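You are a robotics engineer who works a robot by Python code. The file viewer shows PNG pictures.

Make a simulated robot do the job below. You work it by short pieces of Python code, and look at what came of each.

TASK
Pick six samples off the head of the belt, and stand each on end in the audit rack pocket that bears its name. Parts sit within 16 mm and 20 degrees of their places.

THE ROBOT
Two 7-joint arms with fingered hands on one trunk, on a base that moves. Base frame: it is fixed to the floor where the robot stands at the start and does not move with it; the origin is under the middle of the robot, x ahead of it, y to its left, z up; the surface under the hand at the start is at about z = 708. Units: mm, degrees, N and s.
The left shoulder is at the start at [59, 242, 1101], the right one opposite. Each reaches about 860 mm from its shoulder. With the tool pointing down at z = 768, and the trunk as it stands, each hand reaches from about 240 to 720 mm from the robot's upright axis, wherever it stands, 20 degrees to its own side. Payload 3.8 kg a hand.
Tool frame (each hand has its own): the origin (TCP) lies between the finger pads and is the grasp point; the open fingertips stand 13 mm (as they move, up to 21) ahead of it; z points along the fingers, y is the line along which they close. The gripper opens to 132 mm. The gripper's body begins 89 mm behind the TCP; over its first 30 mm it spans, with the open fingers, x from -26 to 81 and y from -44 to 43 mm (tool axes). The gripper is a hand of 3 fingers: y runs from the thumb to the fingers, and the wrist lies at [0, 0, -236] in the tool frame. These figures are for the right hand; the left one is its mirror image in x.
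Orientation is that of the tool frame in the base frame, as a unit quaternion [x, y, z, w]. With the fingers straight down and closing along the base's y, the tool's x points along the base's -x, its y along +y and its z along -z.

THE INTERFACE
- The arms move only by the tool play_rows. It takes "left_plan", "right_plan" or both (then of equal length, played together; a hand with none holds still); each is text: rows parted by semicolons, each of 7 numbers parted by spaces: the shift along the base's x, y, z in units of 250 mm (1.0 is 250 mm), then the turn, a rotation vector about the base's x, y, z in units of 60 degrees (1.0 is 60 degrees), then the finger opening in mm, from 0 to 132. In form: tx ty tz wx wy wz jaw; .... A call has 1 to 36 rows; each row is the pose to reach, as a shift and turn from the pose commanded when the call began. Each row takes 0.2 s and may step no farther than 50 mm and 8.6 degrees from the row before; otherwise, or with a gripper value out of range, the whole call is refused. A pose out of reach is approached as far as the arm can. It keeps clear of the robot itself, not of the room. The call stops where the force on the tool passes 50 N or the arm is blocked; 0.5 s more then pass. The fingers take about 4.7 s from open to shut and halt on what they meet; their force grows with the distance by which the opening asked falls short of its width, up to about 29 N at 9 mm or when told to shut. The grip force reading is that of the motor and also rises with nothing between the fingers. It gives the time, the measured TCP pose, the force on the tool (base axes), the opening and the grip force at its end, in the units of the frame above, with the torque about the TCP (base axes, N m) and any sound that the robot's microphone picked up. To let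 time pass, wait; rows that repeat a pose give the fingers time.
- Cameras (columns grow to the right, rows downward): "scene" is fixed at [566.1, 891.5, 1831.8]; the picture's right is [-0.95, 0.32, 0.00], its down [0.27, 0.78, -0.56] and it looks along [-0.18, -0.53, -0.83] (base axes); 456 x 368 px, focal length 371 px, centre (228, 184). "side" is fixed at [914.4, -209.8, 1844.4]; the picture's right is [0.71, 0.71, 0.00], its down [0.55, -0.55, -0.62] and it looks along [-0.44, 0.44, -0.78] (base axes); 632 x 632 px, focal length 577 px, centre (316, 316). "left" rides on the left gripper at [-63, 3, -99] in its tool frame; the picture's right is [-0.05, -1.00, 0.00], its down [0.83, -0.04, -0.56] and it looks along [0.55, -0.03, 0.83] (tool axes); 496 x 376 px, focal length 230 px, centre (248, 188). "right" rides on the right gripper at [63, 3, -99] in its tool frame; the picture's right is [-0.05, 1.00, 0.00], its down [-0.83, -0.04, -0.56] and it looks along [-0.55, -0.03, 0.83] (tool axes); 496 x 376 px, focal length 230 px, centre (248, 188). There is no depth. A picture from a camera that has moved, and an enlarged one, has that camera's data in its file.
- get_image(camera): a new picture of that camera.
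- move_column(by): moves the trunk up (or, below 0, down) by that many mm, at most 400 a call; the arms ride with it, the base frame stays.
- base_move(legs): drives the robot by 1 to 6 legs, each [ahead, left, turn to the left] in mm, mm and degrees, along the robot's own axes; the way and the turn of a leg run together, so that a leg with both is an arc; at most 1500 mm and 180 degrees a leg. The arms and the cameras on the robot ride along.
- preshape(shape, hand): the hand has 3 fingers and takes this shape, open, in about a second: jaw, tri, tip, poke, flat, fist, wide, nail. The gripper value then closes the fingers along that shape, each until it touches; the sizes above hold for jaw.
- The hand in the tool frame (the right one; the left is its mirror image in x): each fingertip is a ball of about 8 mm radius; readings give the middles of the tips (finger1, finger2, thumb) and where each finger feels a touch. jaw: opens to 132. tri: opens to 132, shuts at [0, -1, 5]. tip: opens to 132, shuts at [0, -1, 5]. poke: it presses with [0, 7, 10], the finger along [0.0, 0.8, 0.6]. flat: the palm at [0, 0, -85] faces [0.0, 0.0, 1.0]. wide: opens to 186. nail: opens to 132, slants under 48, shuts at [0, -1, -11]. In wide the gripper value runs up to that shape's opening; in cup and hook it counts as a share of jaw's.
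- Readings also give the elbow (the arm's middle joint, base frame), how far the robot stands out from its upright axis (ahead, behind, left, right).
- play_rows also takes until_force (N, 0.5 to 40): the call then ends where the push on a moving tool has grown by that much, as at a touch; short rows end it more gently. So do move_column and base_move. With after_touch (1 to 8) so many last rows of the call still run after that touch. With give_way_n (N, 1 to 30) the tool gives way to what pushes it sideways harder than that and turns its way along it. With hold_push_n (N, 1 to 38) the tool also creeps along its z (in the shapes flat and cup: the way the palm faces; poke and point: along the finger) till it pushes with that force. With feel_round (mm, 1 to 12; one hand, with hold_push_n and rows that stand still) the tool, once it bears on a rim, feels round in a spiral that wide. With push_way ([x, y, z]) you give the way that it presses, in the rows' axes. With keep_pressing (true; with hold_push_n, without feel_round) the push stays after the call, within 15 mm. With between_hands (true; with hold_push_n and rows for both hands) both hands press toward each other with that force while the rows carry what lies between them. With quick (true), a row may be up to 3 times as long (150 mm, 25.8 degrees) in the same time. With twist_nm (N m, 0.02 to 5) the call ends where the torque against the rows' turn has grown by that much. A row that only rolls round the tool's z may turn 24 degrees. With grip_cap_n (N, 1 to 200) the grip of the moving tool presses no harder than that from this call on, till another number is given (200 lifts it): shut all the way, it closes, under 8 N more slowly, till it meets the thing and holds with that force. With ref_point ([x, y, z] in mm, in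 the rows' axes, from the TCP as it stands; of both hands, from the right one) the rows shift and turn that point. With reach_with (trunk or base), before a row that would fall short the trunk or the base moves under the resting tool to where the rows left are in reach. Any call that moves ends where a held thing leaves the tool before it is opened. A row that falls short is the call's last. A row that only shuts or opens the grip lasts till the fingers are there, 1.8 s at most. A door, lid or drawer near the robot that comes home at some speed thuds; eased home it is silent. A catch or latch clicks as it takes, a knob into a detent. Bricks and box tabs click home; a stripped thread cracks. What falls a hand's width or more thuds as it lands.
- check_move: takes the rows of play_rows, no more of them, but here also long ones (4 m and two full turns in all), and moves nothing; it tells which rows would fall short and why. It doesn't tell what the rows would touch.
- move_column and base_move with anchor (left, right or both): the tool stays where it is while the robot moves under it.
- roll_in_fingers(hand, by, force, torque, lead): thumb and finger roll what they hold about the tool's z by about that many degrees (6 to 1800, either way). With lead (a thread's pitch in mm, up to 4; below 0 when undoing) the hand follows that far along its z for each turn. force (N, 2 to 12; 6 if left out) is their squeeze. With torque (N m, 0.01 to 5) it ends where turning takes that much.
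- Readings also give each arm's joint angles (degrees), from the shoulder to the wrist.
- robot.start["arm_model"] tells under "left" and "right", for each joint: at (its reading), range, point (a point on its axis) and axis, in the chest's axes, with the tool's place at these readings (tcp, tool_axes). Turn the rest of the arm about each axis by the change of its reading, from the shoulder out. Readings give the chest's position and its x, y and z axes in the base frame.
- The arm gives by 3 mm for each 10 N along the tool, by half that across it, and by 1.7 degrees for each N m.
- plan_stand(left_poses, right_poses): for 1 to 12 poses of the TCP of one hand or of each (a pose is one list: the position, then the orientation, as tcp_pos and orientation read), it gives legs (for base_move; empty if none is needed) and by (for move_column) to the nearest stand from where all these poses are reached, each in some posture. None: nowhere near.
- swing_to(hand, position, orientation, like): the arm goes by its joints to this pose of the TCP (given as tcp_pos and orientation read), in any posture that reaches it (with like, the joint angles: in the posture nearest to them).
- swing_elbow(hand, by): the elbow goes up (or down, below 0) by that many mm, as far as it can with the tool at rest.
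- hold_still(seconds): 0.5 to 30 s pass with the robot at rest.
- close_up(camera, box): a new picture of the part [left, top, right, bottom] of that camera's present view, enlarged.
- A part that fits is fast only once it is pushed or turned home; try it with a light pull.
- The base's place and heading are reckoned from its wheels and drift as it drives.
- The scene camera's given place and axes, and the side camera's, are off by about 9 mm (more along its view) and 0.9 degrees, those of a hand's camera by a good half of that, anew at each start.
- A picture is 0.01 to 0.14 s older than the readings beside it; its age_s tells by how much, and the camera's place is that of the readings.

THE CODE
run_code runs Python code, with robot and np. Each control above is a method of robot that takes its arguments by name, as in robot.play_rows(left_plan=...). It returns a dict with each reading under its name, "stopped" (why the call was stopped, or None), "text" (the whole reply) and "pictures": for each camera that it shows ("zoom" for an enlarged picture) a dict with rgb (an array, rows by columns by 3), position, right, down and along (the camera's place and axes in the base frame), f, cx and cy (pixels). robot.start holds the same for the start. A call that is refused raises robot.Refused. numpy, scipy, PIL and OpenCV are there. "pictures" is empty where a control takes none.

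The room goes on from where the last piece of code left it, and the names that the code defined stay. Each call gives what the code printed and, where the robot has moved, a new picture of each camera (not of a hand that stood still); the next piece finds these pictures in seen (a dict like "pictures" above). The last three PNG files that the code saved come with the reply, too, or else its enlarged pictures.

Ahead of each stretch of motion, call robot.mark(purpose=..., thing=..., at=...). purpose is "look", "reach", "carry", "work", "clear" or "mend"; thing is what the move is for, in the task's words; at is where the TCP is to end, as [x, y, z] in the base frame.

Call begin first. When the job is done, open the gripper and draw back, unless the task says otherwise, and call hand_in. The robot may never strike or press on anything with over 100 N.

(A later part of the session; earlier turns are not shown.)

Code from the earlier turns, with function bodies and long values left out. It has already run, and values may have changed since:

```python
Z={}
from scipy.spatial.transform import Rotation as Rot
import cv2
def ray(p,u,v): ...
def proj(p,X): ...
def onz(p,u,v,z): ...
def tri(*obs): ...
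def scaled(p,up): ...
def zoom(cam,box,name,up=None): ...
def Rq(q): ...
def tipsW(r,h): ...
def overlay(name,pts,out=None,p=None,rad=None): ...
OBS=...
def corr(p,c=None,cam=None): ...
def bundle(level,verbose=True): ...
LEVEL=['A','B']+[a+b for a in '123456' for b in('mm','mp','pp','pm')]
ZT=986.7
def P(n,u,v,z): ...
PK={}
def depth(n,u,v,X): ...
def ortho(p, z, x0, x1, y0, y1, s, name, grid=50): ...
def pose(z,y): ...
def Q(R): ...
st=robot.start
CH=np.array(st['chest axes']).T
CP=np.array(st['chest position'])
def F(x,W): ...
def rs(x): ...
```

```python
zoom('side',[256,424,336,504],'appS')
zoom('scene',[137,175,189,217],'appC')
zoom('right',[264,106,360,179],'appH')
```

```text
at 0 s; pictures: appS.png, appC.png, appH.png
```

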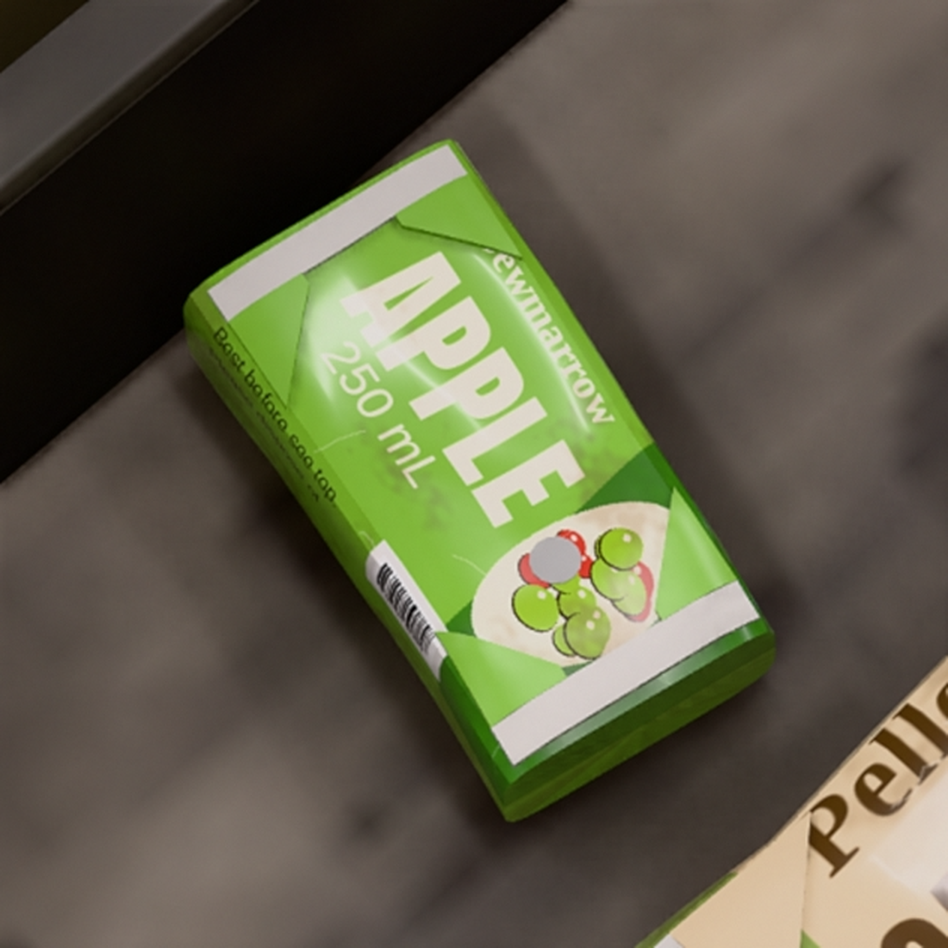

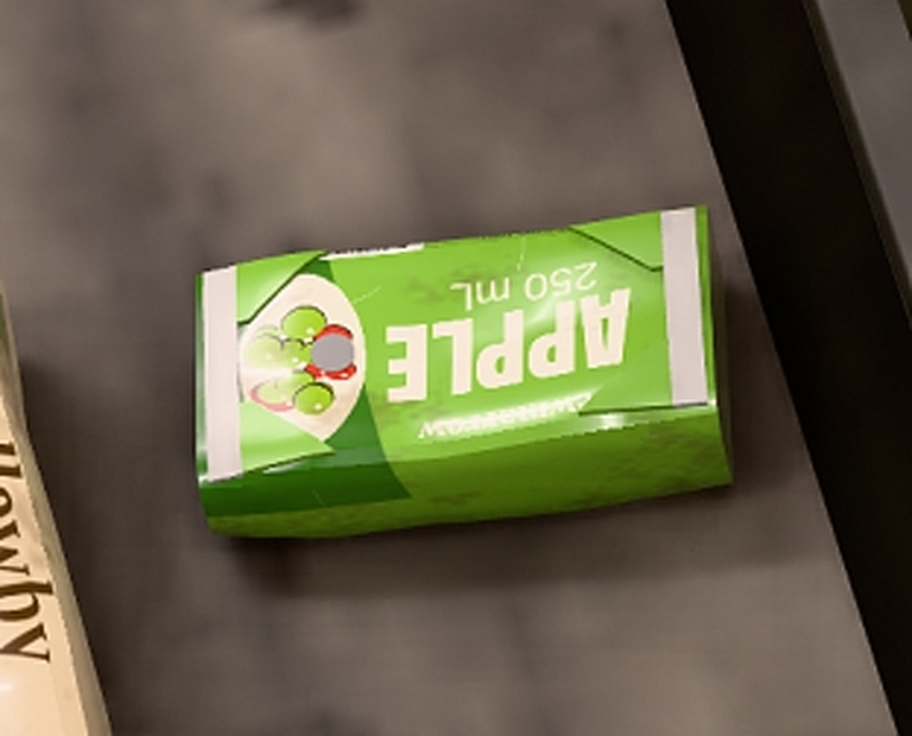

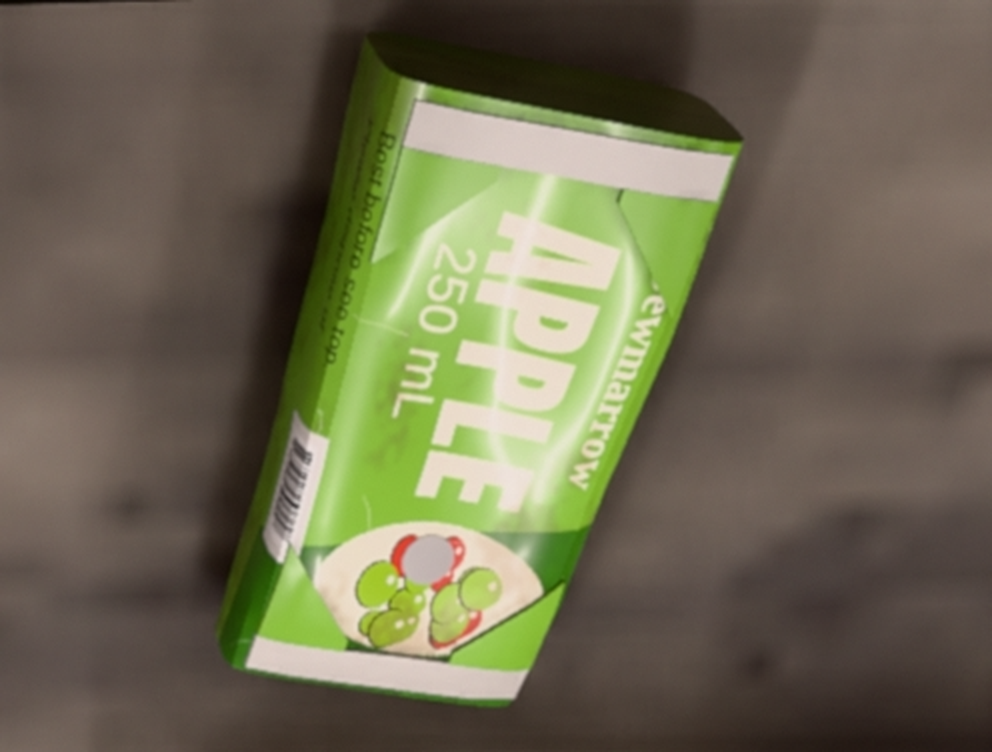

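```python
zoom('side',[180,520,276,616],'canS')
zoom('scene',[105,131,157,173],'canC')
zoom('right',[130,140,242,225],'canH')
```

```text
at 0 s; pictures: canS.png, canC.png, canH.png
```

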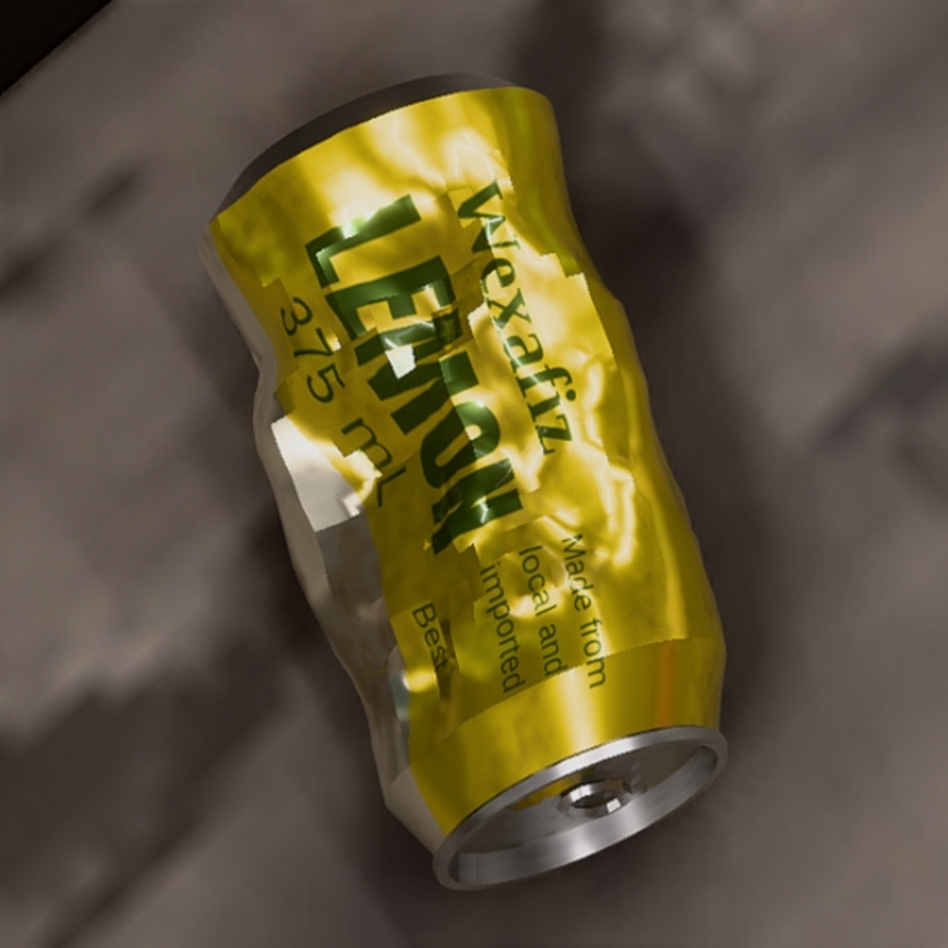

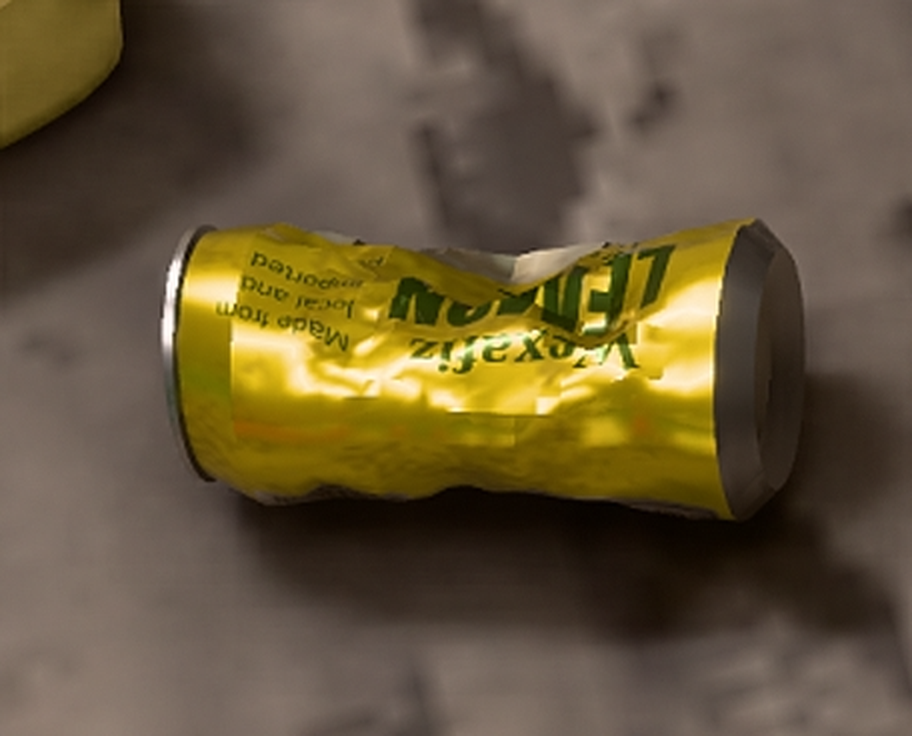

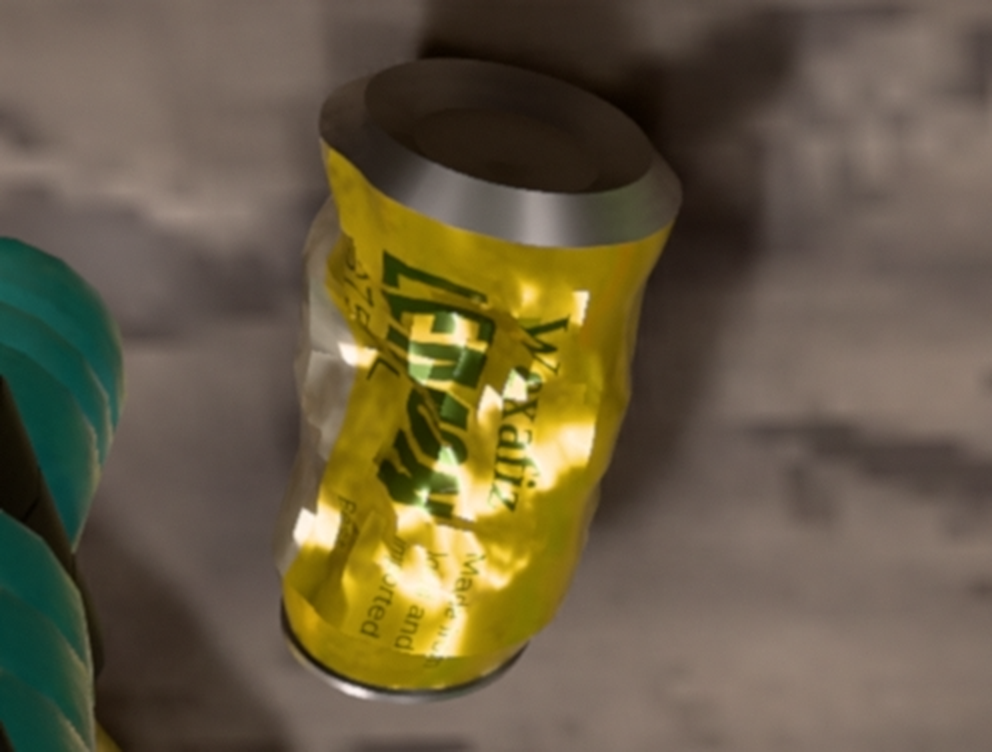

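```python
zoom('side',[388,536,472,620],'tinS')
zoom('scene',[35,195,91,240],'tinC')
zoom('right',[254,246,350,319],'tinH')
```

```text
at 0 s; pictures: tinS.png, tinC.png, tinH.png
```

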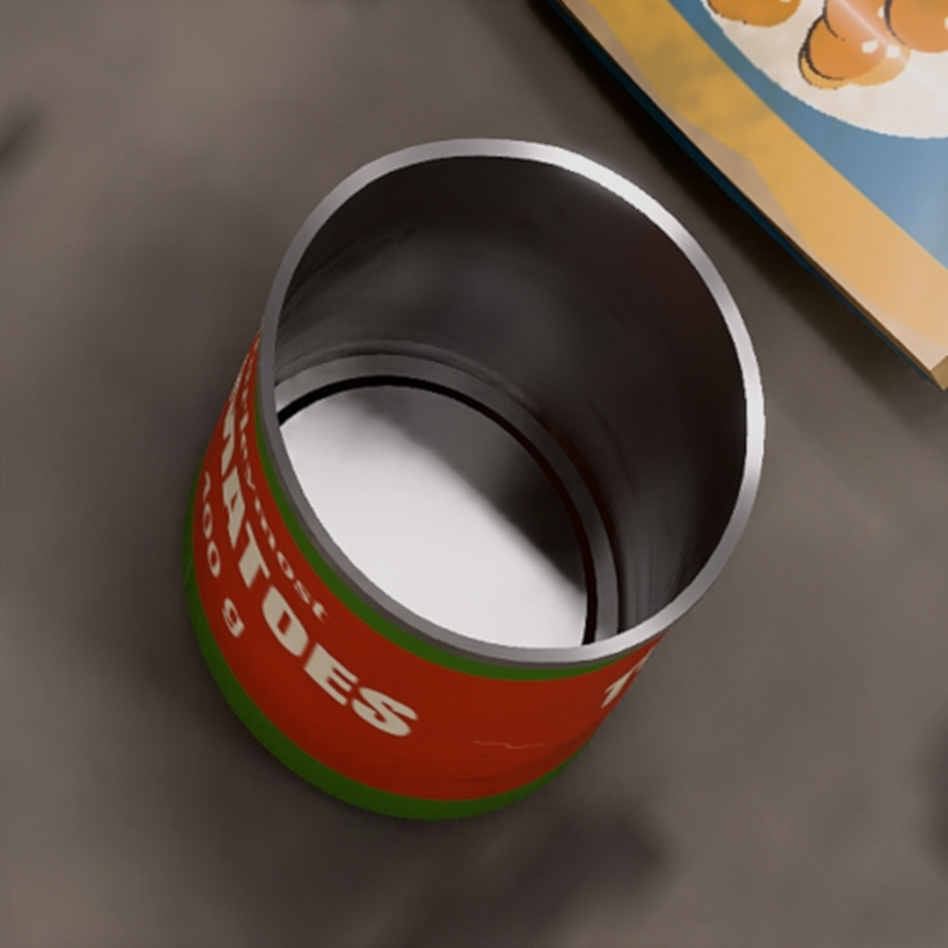

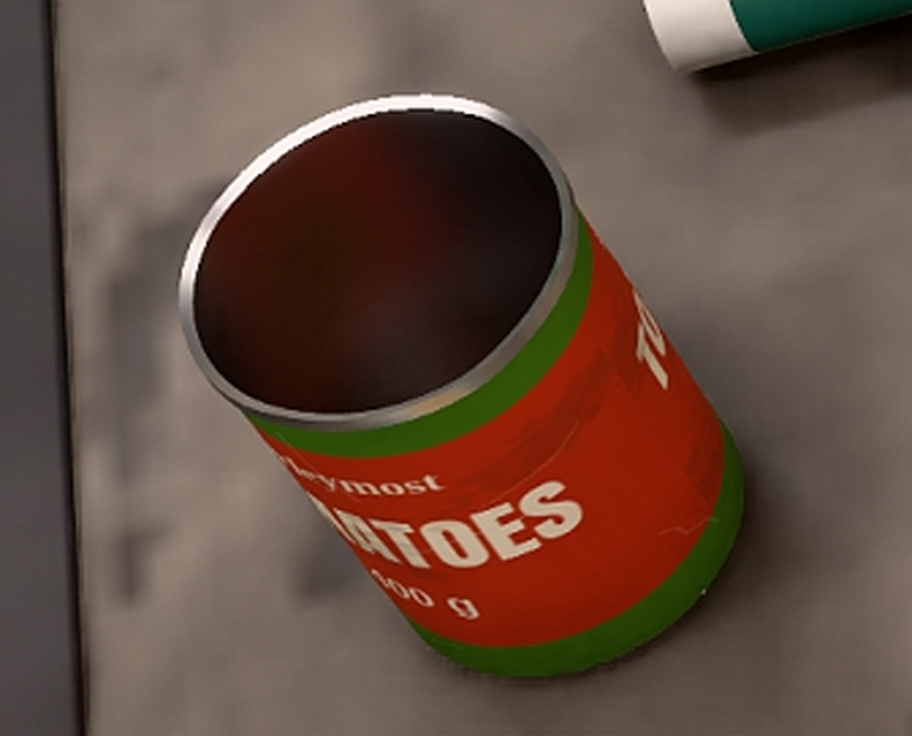

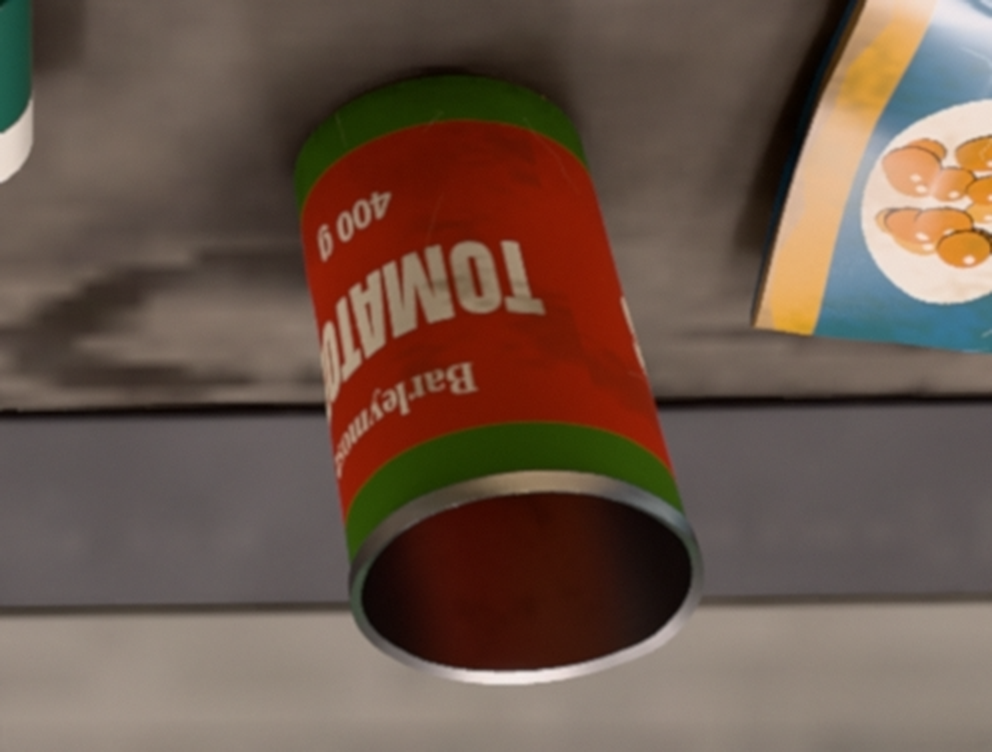

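```python
for k in ['straw','oat','milk','pe1','pe2','pe3','pe4','tin']: OBS.pop(k)
OBS.update({
'bag_c1':[('bagS',46,503),('bagC',654,66),('bagH',262,193)],
'bag_c2':[('bagS',421,903),('bagC',267,130),('bagH',133,583)],
'bag_c3':[('bagS',907,402),('bagC',279,701)],
'bag_c4':[('bagS',584,63),('bagC',640,609)],
'bag_E1':[('bagS',503,577),('bagC',374,294),('bagH',482,518)],
'bag_E2':[('bagS',404,476),('bagC',481,274),('bagH',521,419)],
'bag_P':[('bagS',636,271),('bagC',473,521)],
'bag_y1':[('bagS',93,467),('bagC',654,101),('bagH',328,198)],
'bag_y2':[('bagS',461,857),('bagC',267,165),('bagH',197,592)],
'bag_y3':[('bagS',860,455),('bagC',269,621)],
'bag_y4':[('bagS',524,109),('bagC',643,533)],
'bag_s1':[('bagS',561,212),('bagC',547,491)],
'bag_s2':[('bagS',407,270),('bagC',592,361),('bagH',757,328)],
'bag_s3':[('bagS',717,569),('bagC',275,442),('bagH',610,599)],
'milk_sp':[('milkS',676,647),('milkC',168,347)],
'milk_M1':[('milkS',310,274),('milkC',643,268),('milkH',942,477)],
'milk_M2':[('milkS',408,223),('milkC',644,375)],
'milk_K1':[('milkS',474,473),('milkC',406,293)],
'milk_K2':[('milkS',573,421),('milkC',405,404)],
'milk_t1':[('milkS',104,216),('milkC',793,149),('milkH',944,207)],
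'milk_t2':[('milkS',375,77),('milkC',806,443)],
'milk_t3':[('milkS',861,672),('milkC',93,530)],
'milk_t4':[('milkS',583,845),('milkC',113,235)],
'oat_sp':[('oatS',685,218),('oatC',471,493),('oatH',822,436)],
'oat_t1':[('oatS',79,590),('oatC',506,50),('oatH',100,284)],
'oat_t2':[('oatS',321,833),('oatC',264,108),('oatH',87,552)],
'oat_t3':[('oatS',872,275),('oatC',360,613),('oatH',868,531)],
'oat_t4':[('oatS',631,66),('oatC',623,543)],
'oat_K':[('oatS',564,374),('oatC',441,388),('oatH',605,415)],
'oat_P':[('oatS',207,529),('oatC',491,137),('oatH',239,319)],
'app_dot':[('appS',555,560),('appC',333,353),('appH',430,559)],
'app_t1':[('appS',208,291),('appC',694,208),('appH',415,100)],
'app_t2':[('appS',449,146),('appC',707,403),('appH',734,157)],
'app_t3':[('appS',759,615),('appC',209,481),('appH',514,699)],
'app_t4':[('appS',514,765),('appC',203,271),('appH',246,667)],
'app_E':[('appS',497,528),('appC',386,327),('appH',416,497)],
'can_L1':[('canS',304,244),('canC',675,245),('canH',385,251)],
'can_W':[('canS',499,181),('canC',640,367),('canH',569,319)],
'can_d':[('canS',522,690),('canC',252,266),('canH',378,638)],
'tin_top':[('tinS',513,400),('tinC',379,258),('tinH',527,583)],
})
PT=bundle(LEVEL)
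```

```text
25.128826669268257 {'side': array([ 4.918,  0.248,  2.321, -0.066, -0.012,  0.029]), 'scene': array([ 2.71 , -0.233,  6.61 ,  1.353,  0.321,  0.948]), 'left': array([ 4.992,  1.17 , -2.349,  0.006,  0.053, -0.004]), 'right': array([-6.817,  2.308, -7.417,  0.095, -0.122, -0.018])}
A (array([267.8, 443.2, 986. ]), [0.1, 0.2, 0.1])
B (array([412.1, 439.8, 986.7]), [0.1, 0.3, 0.3])
Ab (array([266.5, 443.8, 900.8]), [0.5, 0.5])
Bb (array([412.1, 440.4, 902.5]), [0.1, 0.1])
1mm (array([300.2, 460.6, 986.7]), [0.1, 0.2, 0.1])
1mp (array([301.9, 540.6, 986.5]), [0.3, 0.1, 0.3])
1pp (array([382.7, 539. , 986.6]), [0.1, 0.4, 0.4])
1pm (array([380.8, 458.8, 986.4]), [0.1, 0.1, 0.1])
2mm (array([302.2, 575.2, 987. ]), [0.2, 0.1, 0.2])
2mp (array([303.6, 646.2, 986.6]), [0.2, 0.5, 0.3, 0.4])
2pp (array([385.4, 644.6, 986.6]), [0.2, 0.1, 0.1])
2pm (array([383.9, 573.6, 986.9]), [0.4, 0.2, 0.2, 0.3])
1fl (array([301.3, 542.3, 928.1]), [0.4, 0.4])
2fl (array([303. , 648.4, 921. ]), [0.1, 0.1])
3mm (array([295.9, 680.9, 986.5]), [0.1, 0.1])
3mp (array([297.1, 747.3, 986.1]), [0.1, 0.1])
3pp (array([395.9, 745.1, 986.7]), [0.3, 0.3])
3pm (array([394.6, 679.2, 987. ]), [0.2, 0.2])
4mm (array([316. , 781.7, 986.5]), [0.2, 0.2])
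4mp (array([316.7, 819.9, 986.5]), [0.1, 0.1])
4pm (array([379. , 780.2, 987.1]), [0.0, 0.0])
bag_c1 (array([791.5, 216.7, 711.8]), [0.6, 0.2, 0.4])
bag_c2 (array([912.5, 202.3, 721.7]), [0.3, 0.0, 0.3])
bag_c3 (array([929.1, 390.7, 710.2]), [0.3, 0.3])
bag_c4 (array([820.4, 404. , 719.8]), [0.1, 0.1])
bag_E1 (array([883.2, 275.9, 727.5]), [0.8, 0.6, 0.3])
bag_E2 (array([851.5, 279.4, 725.2]), [0.3, 0.4, 0.6])
bag_P (array([862.5, 362.4, 727.7]), [0.3, 0.3])
bag_y1 (array([793.6, 231. , 712.7]), [1.5, 1.0, 0.9])
bag_y2 (array([913. , 216.6, 724.1]), [0.5, 0.1, 0.4])
bag_y3 (array([927.8, 367.6, 716.5]), [0.2, 0.2])
bag_y4 (array([816.3, 381.4, 721.4]), [0.6, 0.6])
bag_s1 (array([840. , 361.2, 728.9]), [0.1, 0.1])
bag_s2 (array([821.6, 322.1, 726.9]), [0.3, 0.3, 0.4])
bag_s3 (array([918.4, 314.4, 725.6]), [0.2, 0.3, 0.4])
milk_sp (array([718.2, 405. , 756.3]), [0.4, 0.4])
milk_M1 (array([589.5, 426.4, 753. ]), [0.2, 0.2, 0.1])
milk_M2 (array([597.2, 456.2, 752.5]), [0.0, 0.0])
milk_K1 (array([653.7, 410.6, 752.4]), [0.0, 0.0])
milk_K2 (array([661.3, 440.8, 750.2]), [0.1, 0.1])
milk_t1 (array([540.2, 404.8, 749. ]), [0.4, 0.2, 0.3])
milk_t2 (array([561.1, 488.3, 747.8]), [0.6, 0.6])
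milk_t3 (array([750.2, 441.2, 738.1]), [0.0, 0.0])
milk_t4 (array([730. , 358. , 736.7]), [0.0, 0.0])
oat_sp (array([667.9, 239.5, 762. ]), [0.5, 0.6, 0.6])
oat_t1 (array([624.4,  69.9, 750.4]), [0.1, 0.2, 0.2])
oat_t2 (array([705. ,  68.4, 754.4]), [0.2, 0.1, 0.1])
oat_t3 (array([708.6, 264.2, 753.5]), [0.2, 0.2, 0.1])
oat_t4 (array([627.9, 266.2, 749.9]), [0.2, 0.2])
oat_K (array([670.3, 192.6, 750.1]), [0.5, 0.4, 0.7])
oat_P (array([636. , 102.5, 750.1]), [0.5, 0.4, 0.2])
app_dot (array([559.5, 114.1, 731.7]), [0.1, 0.1, 0.2])
app_t1 (array([481.3, 105.2, 732.6]), [0.1, 0.1, 0.1])
app_t2 (array([491.8, 153.8, 734.7]), [0.1, 0.0, 0.1])
app_t3 (array([590.1, 132.7, 727.7]), [0.2, 0.1, 0.1])
app_t4 (array([579.9,  84.2, 730.1]), [0.2, 0.2, 0.2])
app_E (array([548.1, 111.1, 731. ]), [0.1, 0.1, 0.0])
can_L1 (array([ 550.2, -110.4,  756.9]), [0.4, 0.4, 0.2])
can_W (array([566. , -78. , 757.5]), [0.7, 0.8, 0.3])
can_d (array([ 638.6, -131.4,  762. ]), [0.3, 0.2, 0.4])
tin_top (array([868.3, 122.6, 812. ]), [0.4, 0.4, 0.4])
at 0 s; pictures: none, as the robot has not moved
```

```python
def samp(p,z,x0,x1,y0,y1):
    Y,X=np.meshgrid(np.arange(y0,y1,1.),np.arange(x0,x1,1.))
    uv=proj(p,np.stack([X,Y,np.full_like(X,z)],-1)).astype(np.float32)-0.5
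    a=cv2.remap(p['rgb'].mean(2).astype(np.float32),uv[...,0],uv[...,1],cv2.INTER_LINEAR)
    a=cv2.GaussianBlur(a,(0,0),1.5)-cv2.GaussianBlur(a,(0,0),10);return (a-a.mean())/a.std()
for n1,n2,box in [('a','e',(560,760,-50,40)),('b','f',(500,600,200,350)),('b','f',(620,760,520,590))]:
    zs=np.arange(695,720,.5);c=[(samp(corr(Z[n1]),z,*box)*samp(corr(Z[n2]),z,*box)).mean() for z in zs]
    print(box,zs[np.argmax(c)],max(c))
def outline(n,pts,z,u):
    W=np.array([P(n,a[0],a[1],a[2] if len(a)>2 else z) for a in pts]);u=np.array([np.cos(np.radians(u)),np.sin(np.radians(u)),0]);w=np.cross([0,0,1],u)
    for X in W: print('  ',X,'u',round(X@u,1),'w',round(X@w,1))
print('bag');outline('bagS',[(46,503,712),(93,467,713),(180,380),(300,272),(400,198),(470,143),(524,109,721),(584,63,720),(907,402,710),(860,455),(760,562),(680,663),(635,710),(560,768),(490,825,722),(461,857,724),(421,903,722)],717,83.3)
print('milk');outline('milkS',[(70,285,712),(200,465,710),(337,638,710),(450,745,710),(571,879,715),(873,684,733),(790,555,738),(700,450,740),(600,335,742),(500,212,744),(375,75,745)],730,-14)
print('oat');outline('oatS',[(58,600,745),(165,510,745),(300,368,745),(440,228,745),(560,120,745),(635,65,748),(892,295,742),(890,325,718),(760,445,715),(620,582,715),(480,745,715),(332,908,712)],730,89)
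print('app');outline('appS',[(184,305,724),(190,350,710),(300,505,710),(400,640,710),(508,822,710),(774,640,720),(650,435,727),(455,141,732)],730,-12)
print('can');outline('canS',[(200,250),(258,375),(253,420),(310,600),(365,710),(386,805),(434,862),(727,750),(725,650),(690,520),(620,300),(575,220),(552,105)],737,-22)
print('tin');outline('tinS',[(257,380),(480,138),(767,430),(560,665),(330,570),(700,590),(690,225),(330,195)],812,0)
outline('tinS',[(183,540),(420,822),(250,735),(580,760)],708,0)
```

```text
(560, 760, -50, 40) 702.5 0.40562293
(500, 600, 200, 350) 702.5 0.18024856
(620, 760, 520, 590) 703.0 0.99317783
bag
   [791.8 217.2 712. ] u 308.1 w -761.1
   [794.6 232.1 713. ] u 323.2 w -762.1
   [796.9 263.3 717. ] u 354.5 w -760.7
   [801.4 307.2 717. ] u 398.6 w -760.1
   [807.9 341.3 717. ] u 433.2 w -762.6
   [812.  366.3 717. ] u 458.5 w -763.7
   [816.9 381.8 721. ] u 474.5 w -766.8
   [820.5 403.9 720. ] u 496.9 w -767.8
   [928.8 390.7 710. ] u 496.4 w -876.9
   [927.7 367.2 717. ] u 472.9 w -878.5
   [924.7 327.2 717. ] u 432.9 w -880.2
   [924.4 292.9 717. ] u 398.8 w -883.9
   [923. 276. 717.] u 381.8 w -884.5
   [918.  252.1 717. ] u 357.5 w -882.3
   [913.7 227.6 722. ] u 332.6 w -880.9
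   [913.1 216.1 724. ] u 321.2 w -881.7
   [912.5 201.9 722. ] u 307.0 w -882.7
milk
   [534.7 403.4 712. ] u 421.2 w 520.8
   [592.5 387.1 710. ] u 481.3 w 518.9
   [648.2 373.3 710. ] u 538.6 w 519.0
   [686.2 369.9 710. ] u 576.3 w 524.9
   [729.6 359.9 715. ] u 620.9 w 525.7
   [753.4 443.5 733. ] u 623.7 w 612.6
   [719.2 455.3 738. ] u 587.7 w 615.8
   [686.4 462.5 740. ] u 554.1 w 614.8
   [649.1 470.4 742. ] u 516.0 w 613.5
   [609.3 480.6 744. ] u 474.9 w 613.7
   [560.4 490.7 745. ] u 425.0 w 611.7
oat
   [621.1  66.1 745. ] u 76.9 w -619.9
   [623.8  99.9 745. ] u 110.8 w -622.0
   [622.1 149.  745. ] u 159.8 w -619.4
   [621.7 200.6 745. ] u 211.4 w -618.1
   [623.5 244.  745. ] u 254.8 w -619.1
   [627.8 267.9 748. ] u 278.8 w -623.0
   [713.1 268.5 742. ] u 280.9 w -708.3
   [713.4 272.2 718. ] u 284.6 w -708.5
   [709.8 225.7 715. ] u 238.1 w -705.8
   [707.9 174.6 715. ] u 186.9 w -704.7
   [710.3 120.6 715. ] u 133.0 w -708.1
   [710.8  68.4 712. ] u 80.8 w -709.5
app
   [476.9 102.9 724. ] u 445.1 w 199.8
   [478.5 101.7 710. ] u 446.9 w 199.0
   [513.7  95.7 710. ] u 482.6 w 200.4
   [544.   91.1 710. ] u 513.2 w 202.2
   [580.5  81.9 710. ] u 550.8 w 200.8
   [592.7 133.8 720. ] u 551.9 w 254.1
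   [553.3 142.9 727. ] u 511.5 w 254.8
   [490.8 156.  732. ] u 447.6 w 254.6
can
   [ 530.  -123.4  737. ] u 537.6 w 84.1
   [ 555.6 -129.7  737. ] u 563.7 w 87.9
   [ 561.2 -135.3  737. ] u 571.0 w 84.8
   [ 593.2 -147.5  737. ] u 605.3 w 85.5
   [ 614.7 -152.1  737. ] u 626.9 w 89.2
   [ 629.6 -159.3  737. ] u 643.4 w 88.2
   [ 642.8 -159.2  737. ] u 655.6 w 93.2
   [ 665.7 -110.5  737. ] u 658.6 w 146.9
   [652.9 -99.8 737. ] u 642.7 w 152.0
   [631.6 -89.7 737. ] u 619.2 w 153.4
   [592.9 -73.4 737. ] u 577.2 w 154.0
   [575.8 -69.9 737. ] u 560.1 w 150.9
   [556.3 -59.1 737. ] u 537.9 w 153.6
tin
   [839.8  97.7 812. ] u 839.8 w 97.7
   [841.8 149.2 812. ] u 841.8 w 149.2
   [898.1 145.9 812. ] u 898.1 w 145.9
   [896.1  98.3 812. ] u 896.1 w 98.3
   [864.2  84.7 812. ] u 864.2 w 84.7
   [904.5 121.  812. ] u 904.5 w 121.0
   [872.3 161.6 812. ] u 872.3 w 161.6
   [830.8 126.4 812. ] u 830.8 w 126.4
   [839.2 100.6 708. ] u 839.2 w 100.6
   [892.4  94.9 708. ] u 892.4 w 94.9
   [865.3  85.7 708. ] u 865.3 w 85.7
   [904.9 120.  708. ] u 904.9 w 120.0
at 0 s; pictures: none, as the robot has not moved
```

```python
AM=robot.start['arm_model']
def rot(ax,deg):
    ax=np.asarray(ax,float);ax=ax/np.linalg.norm(ax);t=np.radians(deg)
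    K=np.array([[0,-ax[2],ax[1]],[ax[2],0,-ax[0]],[-ax[1],ax[0],0]])
    return np.eye(3)+np.sin(t)*K+(1-np.cos(t))*K@K
def Rz(d): return rot([0,0,1],d)
AMn={h:{k:np.array(v,float) for k,v in AM[h].items()} for h in AM}
def fk(h,q,ch):
    m=AMn[h];R=ch[1].copy();t=ch[0].copy();pts=[];axs=[]
    for i in range(7):
        p=m['point'][i];a=m['axis'][i]
        pts.append(R@p+t);axs.append(R@a)
        Ri=rot(a,q[i]-m['at'][i]);t=t+R@(p-Ri@p);R=R@Ri
    return R@m['tcp']+t,R@m['tool_axes'].T,np.array(pts),np.array(axs)
def chest_of(r): return (np.array(r['chest position'],float),np.array(r['chest axes'],float).T)
def chest_at(x,y,hd,dz=0): return (np.array([x,y,dz])+Rz(hd)@(CP-[4,-2.6,0]),Rz(hd)@CH)
for h in AM: print(fk(h,st[h+'_joint angles'],chest_of(st))[:3])
def ik(h,p,R,ch,q0,it=60,mid=0.05,marg=3):
    rg=AMn[h]['range'];q=np.array(q0,float);c=rg.mean(1);hw=(rg[:,1]-rg[:,0])/2
    for k in range(it):
        pp,RR,pts,axs=fk(h,q,ch)
        e=np.concatenate([(p-pp)/300,Rot.from_matrix(R@RR.T).as_rotvec()])
        J=np.vstack([np.cross(axs,pp-pts).T/300,axs.T])
        Ji=J.T@np.linalg.inv(J@J.T+1e-3*np.eye(6))
        g=-mid*((q-c)/hw)**3*3*(k<it-8)
        dq=Ji@e+(np.eye(7)-Ji@J)@g
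        n=np.abs(dq).max()
        if n>.3: dq*=.3/n
        q=np.clip(q+np.degrees(dq),rg[:,0]+marg,rg[:,1]-marg)
    pp,RR,pts,axs=fk(h,q,ch)
    return q,np.linalg.norm(p-pp),np.degrees(Rot.from_matrix(R@RR.T).magnitude()),pts
ZB=703.5
def item(udeg,u0,u1,w0,w1,th):
    u=Rz(udeg)[:,0];w=Rz(udeg)[:,1]
    return dict(c=u*(u0+u1)/2+w*(w0+w1)/2+[0,0,ZB+th/2],R=Rz(udeg),L=u1-u0,W=abs(w1-w0),T=th)
IT=dict(bag=item(83.3,307.5,496.5,-760,-884,25),milk=item(-14,421,624,519,615.5,50),oat=item(89,77,283,-618,-709.5,50),app=item(-12,445,552,199.5,255,30),can=item(-22,530,659,85,154,65))
for k,v in IT.items(): print(k,v['c'],v['L'],v['W'])
for i in '123': PK[int(i)]=np.array([PT[i+k] for k in('mm','mp','pp','pm')])
PK[4]=np.array([P('r2',*uv,ZT) for uv in[(166,465),(245,410),(412,504),(333,560)]])
PK[5]=np.array([P('r2',*uv,ZT) for uv in[(266,333),(392,248),(664,392),(537,484)]])
PK[6]=np.array([P('r2',*uv,ZT) for uv in[(425,184),(485,144),(827,320),(768,363)]])
PC={i:c.mean(0) for i,c in PK.items()};print(PC)
FL={1:930,2:923,3:910,4:930,5:910,6:910}
RY=-1.23
RP=Rz(RY)@np.stack([[0,0,1],[-1,0,0],[0,-1,0]],1).astype(float)  # item axes (u,w,n) in pocket
def grasp_local(al): return pose([-np.sin(np.radians(al)),0,-np.cos(np.radians(al))],[0,-1,0])
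print(grasp_local(20),np.linalg.det(RP))
G=dict(bag=(6,35,15),milk=(5,35,15),app=(4,30,20),oat=(3,35,20),can=(2,35,20))
def poses():
    out=[]
    for k,(i,du,al) in G.items():
        I=IT[k];out.append((k+' pick',I['c']+I['R'][:,0]*du,I['R']@grasp_local(al)))
        p=np.array([*PC[i][:2],FL[i]+I['L']/2+du])
        out.append((k+' over',p+[0,0,ZT-FL[i]+15],RP@grasp_local(al)));out.append((k+' in',p,RP@grasp_local(al)))
    return out
q0=np.array(st['right_joint angles'])
for stand in [(60,230,60),(55,230,75),(60,100,60)]:
    ch=chest_at(*stand);print(stand,fk('right',q0,ch)[2][1])
    for n,p,R in poses():
        best=None
        for qi in [q0,[60,40,0,60,0,-50,0],[20,40,30,100,0,0,90],[20,40,30,100,0,0,-90],[40,60,-30,100,90,-30,0]]:
            r=ik('right',p,R,ch,qi)
            rg=AMn['right']['range'];sc=r[1]+r[2]*5+(((r[0]-rg.mean(1))/np.diff(rg).ravel()*2)**4).sum()
            if best is None or sc<best[0]: best=(sc,r)
        r=best[1];print('  ',n,r[0].round(),round(r[1],1),round(r[2],1),'elb',r[3][3].round(),'d',np.linalg.norm(r[3][5]-r[3][1]).round())
```

```text
(array([ 353.026,  354.806, 1222.427]), array([[-1.   ,  0.   ,  0.   ],
       [ 0.   ,  1.   , -0.001],
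       [-0.   , -0.001, -1.   ]]), array([[  48.77 ,  173.1  , 1102.826],
       [  58.734,  241.401, 1101.282],
       [  62.387,  308.822, 1170.466],
       [  96.354,  454.683, 1341.928],
       [ 179.597,  436.724, 1393.836],
       [ 352.966,  354.998, 1458.736],
       [ 352.965,  354.953, 1403.726]]))
(array([438.53 ,  25.983, 987.418]), array([[-1., -0.,  0.],
       [-0.,  1.,  0.],
       [-0.,  0., -1.]]), array([[  48.77 , -174.7  , 1102.826],
       [  76.508, -235.801, 1119.02 ],
       [ 172.201, -249.238, 1117.372],
       [ 399.748, -253.133, 1123.441],
       [ 432.238, -164.551, 1155.925],
       [ 438.547,   25.897, 1223.82 ],
       [ 438.537,   25.993, 1168.81 ]]))
bag [863.288 303.351 716.   ] 189.0 124
milk [644.21  423.996 728.5  ] 203 96.5
oat [666.79  168.389 728.5  ] 206 91.5
app [534.855 118.64  718.5  ] 107 55.5
can [ 595.976 -111.905  736.   ] 129 69
{1: array([341.421, 499.738, 986.554]), 2: array([343.763, 609.937, 986.649]), 3: array([345.961, 713.128, 986.565]), 4: array([347.85 , 800.075, 986.7  ]), 5: array([349.75, 885.9 , 986.7 ]), 6: array([351.45, 968.8 , 986.7 ])}
[[ 0.94   0.    -0.342]
 [ 0.    -1.     0.   ]
 [-0.342  0.    -0.94 ]] 1.0
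(60, 230, 60) [ 298.212  176.194 1119.02 ]
   bag pick [ 78.  53.  22.   5.  -1. -85.  30.] 17.3 0.6 elb [ 593.  290. 1040.] d 622.0
   bag over [ 99.   9. -17.  57.  19. -50. 105.] 0.0 0.0 elb [ 387.  480. 1051.] d 572.0
   bag in [ 89.   5. -16.  59.  13. -43. 103.] 0.0 0.0 elb [376. 464. 991.] d 569.0
   milk pick [ 93.  11. 107.  79. -70. -99.  91.] 0.0 0.0 elb [444. 440. 998.] d 518.0
   milk over [ 88.  13. -16.  86.  17. -67. 109.] 0.0 0.0 elb [417. 452. 995.] d 494.0
   milk in [ 76.   9. -16.  88.  11. -59. 106.] 0.0 0.0 elb [399. 423. 931.] d 488.0
   app pick [-41.  70.  29. 111. -84.  70. -27.] 0.0 0.0 elb [ 486. -113. 1087.] d 400.0
   app over [ 76.  17. -18. 108.  18. -80. 112.] 0.0 0.0 elb [441. 408. 940.] d 413.0
   app in [ 66.  12. -18. 108.  12. -72. 108.] 0.0 0.0 elb [416. 376. 886.] d 412.0
   oat pick [ 39. 101. -54. 106.  87. -70.  83.] 0.0 0.0 elb [ 603.   63. 1142.] d 420.0
   oat over [ 81.  30. -19. 125.  29. -93. 125.] 0.0 0.0 elb [501. 394. 987.] d 340.0
   oat in [ 63.  18. -17. 128.  16. -87. 113.] 0.0 0.0 elb [444. 354. 884.] d 327.0
   can pick [-50.  63.  36.  72. -70.  79. -67.] 0.0 0.0 elb [ 441. -143. 1101.] d 536.0
   can over [  69.   27.  -11.  141.   29. -107.  124.] 35.4 6.3 elb [492. 355. 926.] d 264.0
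   can in [ 49.  16. -13. 141.  15. -96. 108.] 50.9 7.8 elb [420. 288. 830.] d 264.0
(55, 230, 75) [ 299.021  239.681 1119.02 ]
   bag pick [ 47.  75. -28.  24.  76. -84.  39.] 0.0 0.0 elb [ 610.  281. 1022.] d 619.0
   bag over [ 85.  20.  -4.  80.  13. -64. 103.] 0.0 0.0 elb [391. 524. 991.] d 512.0
   bag in [ 74.  15.  -2.  82.   9. -56.  99.] 0.0 0.0 elb [374. 496. 931.] d 508.0
   milk pick [ 89.  27. 117.  87. -73. -98.  80.] 0.0 0.0 elb [ 458.  497. 1000.] d 492.0
   milk over [ 77.  23.  -4. 103.  15. -78. 107.] 0.0 0.0 elb [417. 497. 957.] d 434.0
   milk in [ 65.  16.  -2. 104.   9. -68. 102.] 0.0 0.0 elb [390. 457. 890.] d 427.0
   app pick [-51.  46.  40. 110. -88.  76. -36.] 0.0 0.0 elb [ 444.  -84. 1073.] d 404.0
   app over [ 66.  28.  -5. 122.  18. -89. 113.] 0.0 0.0 elb [449. 450. 917.] d 353.0
   app in [ 55.  20.  -4. 122.  11. -81. 105.] 0.0 0.0 elb [411. 408. 857.] d 351.0
   oat pick [ 25. 119. -70. 111. 102. -40.  78.] 0.0 0.0 elb [ 599.  186. 1224.] d 403.0
   oat over [ 73.  51. -10. 137.  37. -98. 136.] 0.0 0.0 elb [ 541.  427. 1007.] d 283.0
   oat in [ 53.  28.  -3. 141.  18. -95. 115.] 0.0 0.0 elb [456. 393. 871.] d 266.0
   can pick [-54.  46.  40.  61. -72.  82. -78.] 0.0 0.0 elb [ 443.  -86. 1088.] d 565.0
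   can over [  57.   55.    3.  141.   43. -105.  144.] 104.8 19.5 elb [568. 359. 973.] d 264.0
   can in [  35.   21.    4.  141.   18. -103.  109.] 145.0 23.8 elb [423. 298. 811.] d 264.0
(60, 100, 60) [ 298.212   46.194 1119.02 ]
   bag pick [ 86.  49. -60.   9.  74. -85.  44.] 64.6 3.4 elb [ 562.  216. 1035.] d 623.0
   bag over [120.  -1.  14.   8.   5. -23.  90.] 74.6 3.2 elb [ 320.  367. 1162.] d 623.0
   bag in [116.   4. -94.  13.  86.  -9. 113.] 76.1 0.6 elb [ 328.  368. 1103.] d 623.0
   milk pick [ 83.  62. -74.  50. -71.  74. -14.] 0.0 0.0 elb [ 597.  154. 1052.] d 586.0
   milk over [114.   6. -24.  25.  32. -33. 100.] 0.0 0.0 elb [ 348.  366. 1132.] d 618.0
   milk in [103.   3. -17.  31.  20. -28. 100.] 0.0 0.0 elb [ 349.  361. 1066.] d 614.0
   app pick [-40. 120.   6. 110. -42.  32. -33.] 0.0 0.0 elb [ 592.  -36. 1204.] d 406.0
   app over [ 91.  11. -19.  71.  18. -59. 108.] 0.0 0.0 elb [ 403.  332. 1007.] d 538.0
   app in [ 83.   8. -18.  72.  14. -53. 106.] 0.0 0.0 elb [391. 315. 961.] d 537.0
   oat pick [ 65.  84. -66.  93.  85. -84.  87.] 0.0 0.0 elb [ 621.   20. 1082.] d 470.0
   oat over [ 88.  18. -19.  95.  22. -77. 114.] 0.0 0.0 elb [ 442.  313. 1003.] d 462.0
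   oat in [ 75.  12. -18.  98.  14. -71. 109.] 0.0 0.0 elb [418. 282. 928.] d 452.0
   can pick [  1. 118. -72.  93.   8.  44. -97.] 0.0 0.0 elb [ 577.  -80. 1219.] d 470.0
   can over [ 75.  22. -18. 121.  21. -89. 118.] 0.0 0.0 elb [465. 263. 941.] d 357.0
   can in [ 61.  15. -18. 122.  13. -81. 109.] 0.0 0.0 elb [424. 221. 870.] d 353.0
at 0 s; pictures: none, as the robot has not moved
```

```python
from scipy.spatial.transform import Slerp
S=robot.start
def upd(r,show=True,h='right'):
    global S
    S=r
    if show:
        print('stopped:',r['stopped'],'t',r['time_s'])
        for k in r:
            if k.startswith(h) or k in('robot x, y, heading','chest position','trunk travel left (down, up)') or k not in robot.start: print('  ',k,r[k])
    return r
def cur(h='right'): return np.array(S[h+'_tcp_pos'],float),Rq(S[h+'_orientation'])
def ang(A,B): return np.degrees(Rot.from_matrix(A@B.T).magnitude())
def path(wps,step=35,dang=7,blend=60,ease=True):
    """wps: (pos,R,jaw), the first is the start; corners are rounded, ends eased"""
    Pn=[];Qn=[];Jn=[]
    for (p0,R0,j0),(p1,R1,j1) in zip(wps[:-1],wps[1:]):
        n=int(max(np.linalg.norm(np.subtract(p1,p0)),ang(R0,R1)*step/dang,2));t=np.arange(n)/n
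        Pn+=list(np.array(p0)+t[:,None]*np.subtract(p1,p0));Jn+=list(j0+t*(j1-j0))
        Qn+=list(Slerp([0,1],Rot.from_matrix([R0,R1]))(t).as_quat())
    Pn.append(np.array(wps[-1][0],float));Jn.append(wps[-1][2]);Qn.append(Rot.from_matrix(wps[-1][1]).as_quat())
    Qn=np.array(Qn)
    for i in range(1,len(Qn)):
        if Qn[i]@Qn[i-1]<0: Qn[i]*=-1
    A=np.hstack([np.array(Pn),Qn,np.array(Jn)[:,None]]);N=len(A);B=A.copy()
    for i in range(N):
        k=min(blend,i,N-1-i);B[i]=A[i-k:i+k+1].mean(0)
    n=max(int(np.ceil((N-1)/step))+(2 if ease else 0),1)
    v=np.ones(n)
    if ease: v=np.minimum(1,np.minimum(np.arange(1,n+1),np.arange(n,0,-1))/3)
    s=np.cumsum(v)/v.sum()*(N-1)
    out=[]
    for a in s:
        b=np.array([np.interp(a,np.arange(N),B[:,k]) for k in range(8)])
        out.append((b[:3],Rq(b[3:7]),b[7]))
    return out
def rows(pl,p0,R0):
    return '; '.join(' '.join('%.5f'%a for a in [*((p-p0)/250),*(np.degrees(Rot.from_matrix(R@R0.T).as_rotvec())/60)])+' %.1f'%j for p,R,j in pl)
def sim(h,pl,q,ch,mid=0.0,every=3):
    for i,(p,R,j) in enumerate(pl):
        q,e,a,pts=ik(h,p,R,ch,q,it=10 if mid else 6,mid=mid)
        if every and (i%every==every-1 or i==len(pl)-1): print('  ',i,p.round(),q.round(),round(e,1),'elb',pts[3].round(),'wr',pts[5].round())
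    return q
ch=chest_at(55,350,0);q=q0.copy();p,R,_,_=fk('right',q,ch)
I=IT['bag'];Rg=I['R']@grasp_local(15);pg=I['c']+I['R'][:,0]*30
R1=Rz(120-180)@R;p1=np.array([630,340,960.])
q=sim('right',path([(p,R,132),(p1,R1,132)]),q,ch)
for hd in range(0,61,5):
    ch=chest_at(55,350,hd);q=sim('right',[(p1,R1,0)],q,ch,every=1 if hd%20==0 else 0)
print('pick');q=sim('right',path([(p1,R1,132),(pg+[-40,0,80],Rg,132),(pg,Rg,132)]),q,ch)
Rp=RP@grasp_local(15);pp=np.array([*PC[6][:2],FL[6]+I['L']/2+30])
Rm=Slerp([0,1],Rot.from_matrix([Rg,Rp]))(.7).as_matrix()
print('place');q=sim('right',path([(pg,Rg,0),(pg+[-60,10,120],Rg,0),([600,750,1120],Rm,0),(pp+[0,0,110],Rp,0),(pp,Rp,0)]),q,ch)
p,R=cur();r=robot.check_move(right_plan=rows(path([(p,R,132),(p1-[51,353,0],R1,132)]),p,R));print(r.keys(),r['text'])
```

```text
2 [521. 370. 981.] [ 108.   32.  -55.   91.   89. -109.    5.] 0.0 elb [ 451.   95. 1122.] wr [ 521.  370. 1218.]
   5 [568. 357. 972.] [ 108.   32.  -56.   81.   86. -107.   15.] 0.0 elb [ 451.   96. 1122.] wr [ 568.  357. 1209.]
   8 [614. 344. 963.] [ 109.   30.  -57.   70.   83. -106.   25.] 0.0 elb [ 451.  106. 1123.] wr [ 614.  344. 1199.]
   10 [630. 340. 960.] [ 109.   29.  -57.   65.   82. -105.   28.] 0.0 elb [ 451.  111. 1124.] wr [ 630.  340. 1196.]
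   0 [630. 340. 960.] [ 109.   29.  -57.   65.   82. -105.   28.] 0.0 elb [ 451.  111. 1124.] wr [ 630.  340. 1196.]
   0 [630. 340. 960.] [  95.   60.  -49.   92.   88. -107.   43.] 0.0 elb [ 517.   77. 1110.] wr [ 630.  340. 1196.]
   0 [630. 340. 960.] [ 73.  95. -38. 111. 101. -96.  48.] 0.0 elb [ 539.   58. 1158.] wr [ 630.  340. 1196.]
   0 [630. 340. 960.] [ 61. 142. -60. 122. 124. -63.  30.] 0.0 elb [ 471.  116. 1315.] wr [ 630.  340. 1196.]
pick
   2 [683. 338. 916.] [ 53. 132. -58. 112. 118. -63.  39.] 0.0 elb [ 519.  143. 1287.] wr [ 681.  355. 1152.]
   5 [763. 335. 849.] [ 47. 113. -53.  90. 107. -72.  51.] 0.0 elb [ 580.  174. 1204.] wr [ 763.  377. 1082.]
   8 [834. 333. 776.] [ 53.  91. -52.  60.  94. -81.  50.] 0.0 elb [ 611.  225. 1100.] wr [ 840.  393. 1005.]
   11 [867. 333. 716.] [ 59.  75. -55.  33.  88. -80.  38.] 0.0 elb [ 610.  288. 1037.] wr [874. 394. 944.]
place
   2 [836. 338. 778.] [ 54.  90. -52.  59.  93. -83.  51.] 0.0 elb [ 612.  231. 1096.] wr [ 843.  399. 1007.]
   5 [792. 375. 856.] [ 54. 102. -48.  78. 100. -84.  61.] 0.0 elb [ 601.  200. 1157.] wr [ 797.  416. 1089.]
   8 [751. 452. 912.] [ 57. 106. -42.  88. 107. -80.  69.] 0.0 elb [ 594.  194. 1182.] wr [ 753.  444. 1149.]
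   11 [711. 531. 967.] [ 63. 105. -37.  94. 109. -77.  77.] 0.0 elb [ 594.  198. 1187.] wr [ 710.  473. 1197.]
   14 [ 671.  611. 1023.] [ 70. 100. -33.  99. 105. -74.  87.] 0.0 elb [ 603.  219. 1174.] wr [ 667.  505. 1234.]
   17 [ 631.  690. 1078.] [ 78.  91. -31. 101.  97. -71.  97.] 0.0 elb [ 613.  263. 1156.] wr [ 626.  542. 1262.]
   20 [ 580.  766. 1119.] [ 86.  81. -32. 103.  85. -67. 108.] 0.0 elb [ 616.  319. 1141.] wr [ 574.  585. 1272.]
   23 [ 503.  835. 1130.] [ 92.  69. -37. 106.  68. -64. 122.] 0.0 elb [ 605.  385. 1124.] wr [ 498.  633. 1253.]
   26 [ 425.  904. 1137.] [ 96.  55. -43. 105.  49. -62. 134.] 0.0 elb [ 572.  460. 1107.] wr [ 420.  686. 1230.]
   29 [ 361.  961. 1125.] [ 97.  42. -47.  99.  31. -59. 141.] 0.0 elb [ 529.  515. 1081.] wr [ 356.  733. 1191.]
   32 [ 351.  969. 1046.] [ 88.  38. -50.  99.  19. -54. 145.] 0.0 elb [ 520.  510. 1029.] wr [ 347.  740. 1107.]
   33 [ 351.  969. 1034.] [ 87.  38. -51.  98.  18. -53. 146.] 0.0 elb [ 519.  508. 1021.] wr [ 347.  740. 1096.]
dict_keys(['stopped', 'text', 'every row is in reach', 'right fingertips at the last pose, as now bent (base frame)', 'pictures']) every row is in reach
right fingertips at the last pose, as now bent (base frame): [[637.0, 35.0, 954.0], [649.0, 15.0, 954.0], [514.0, -50.0, 955.0]]
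at 0 s; pictures: scene, side
```

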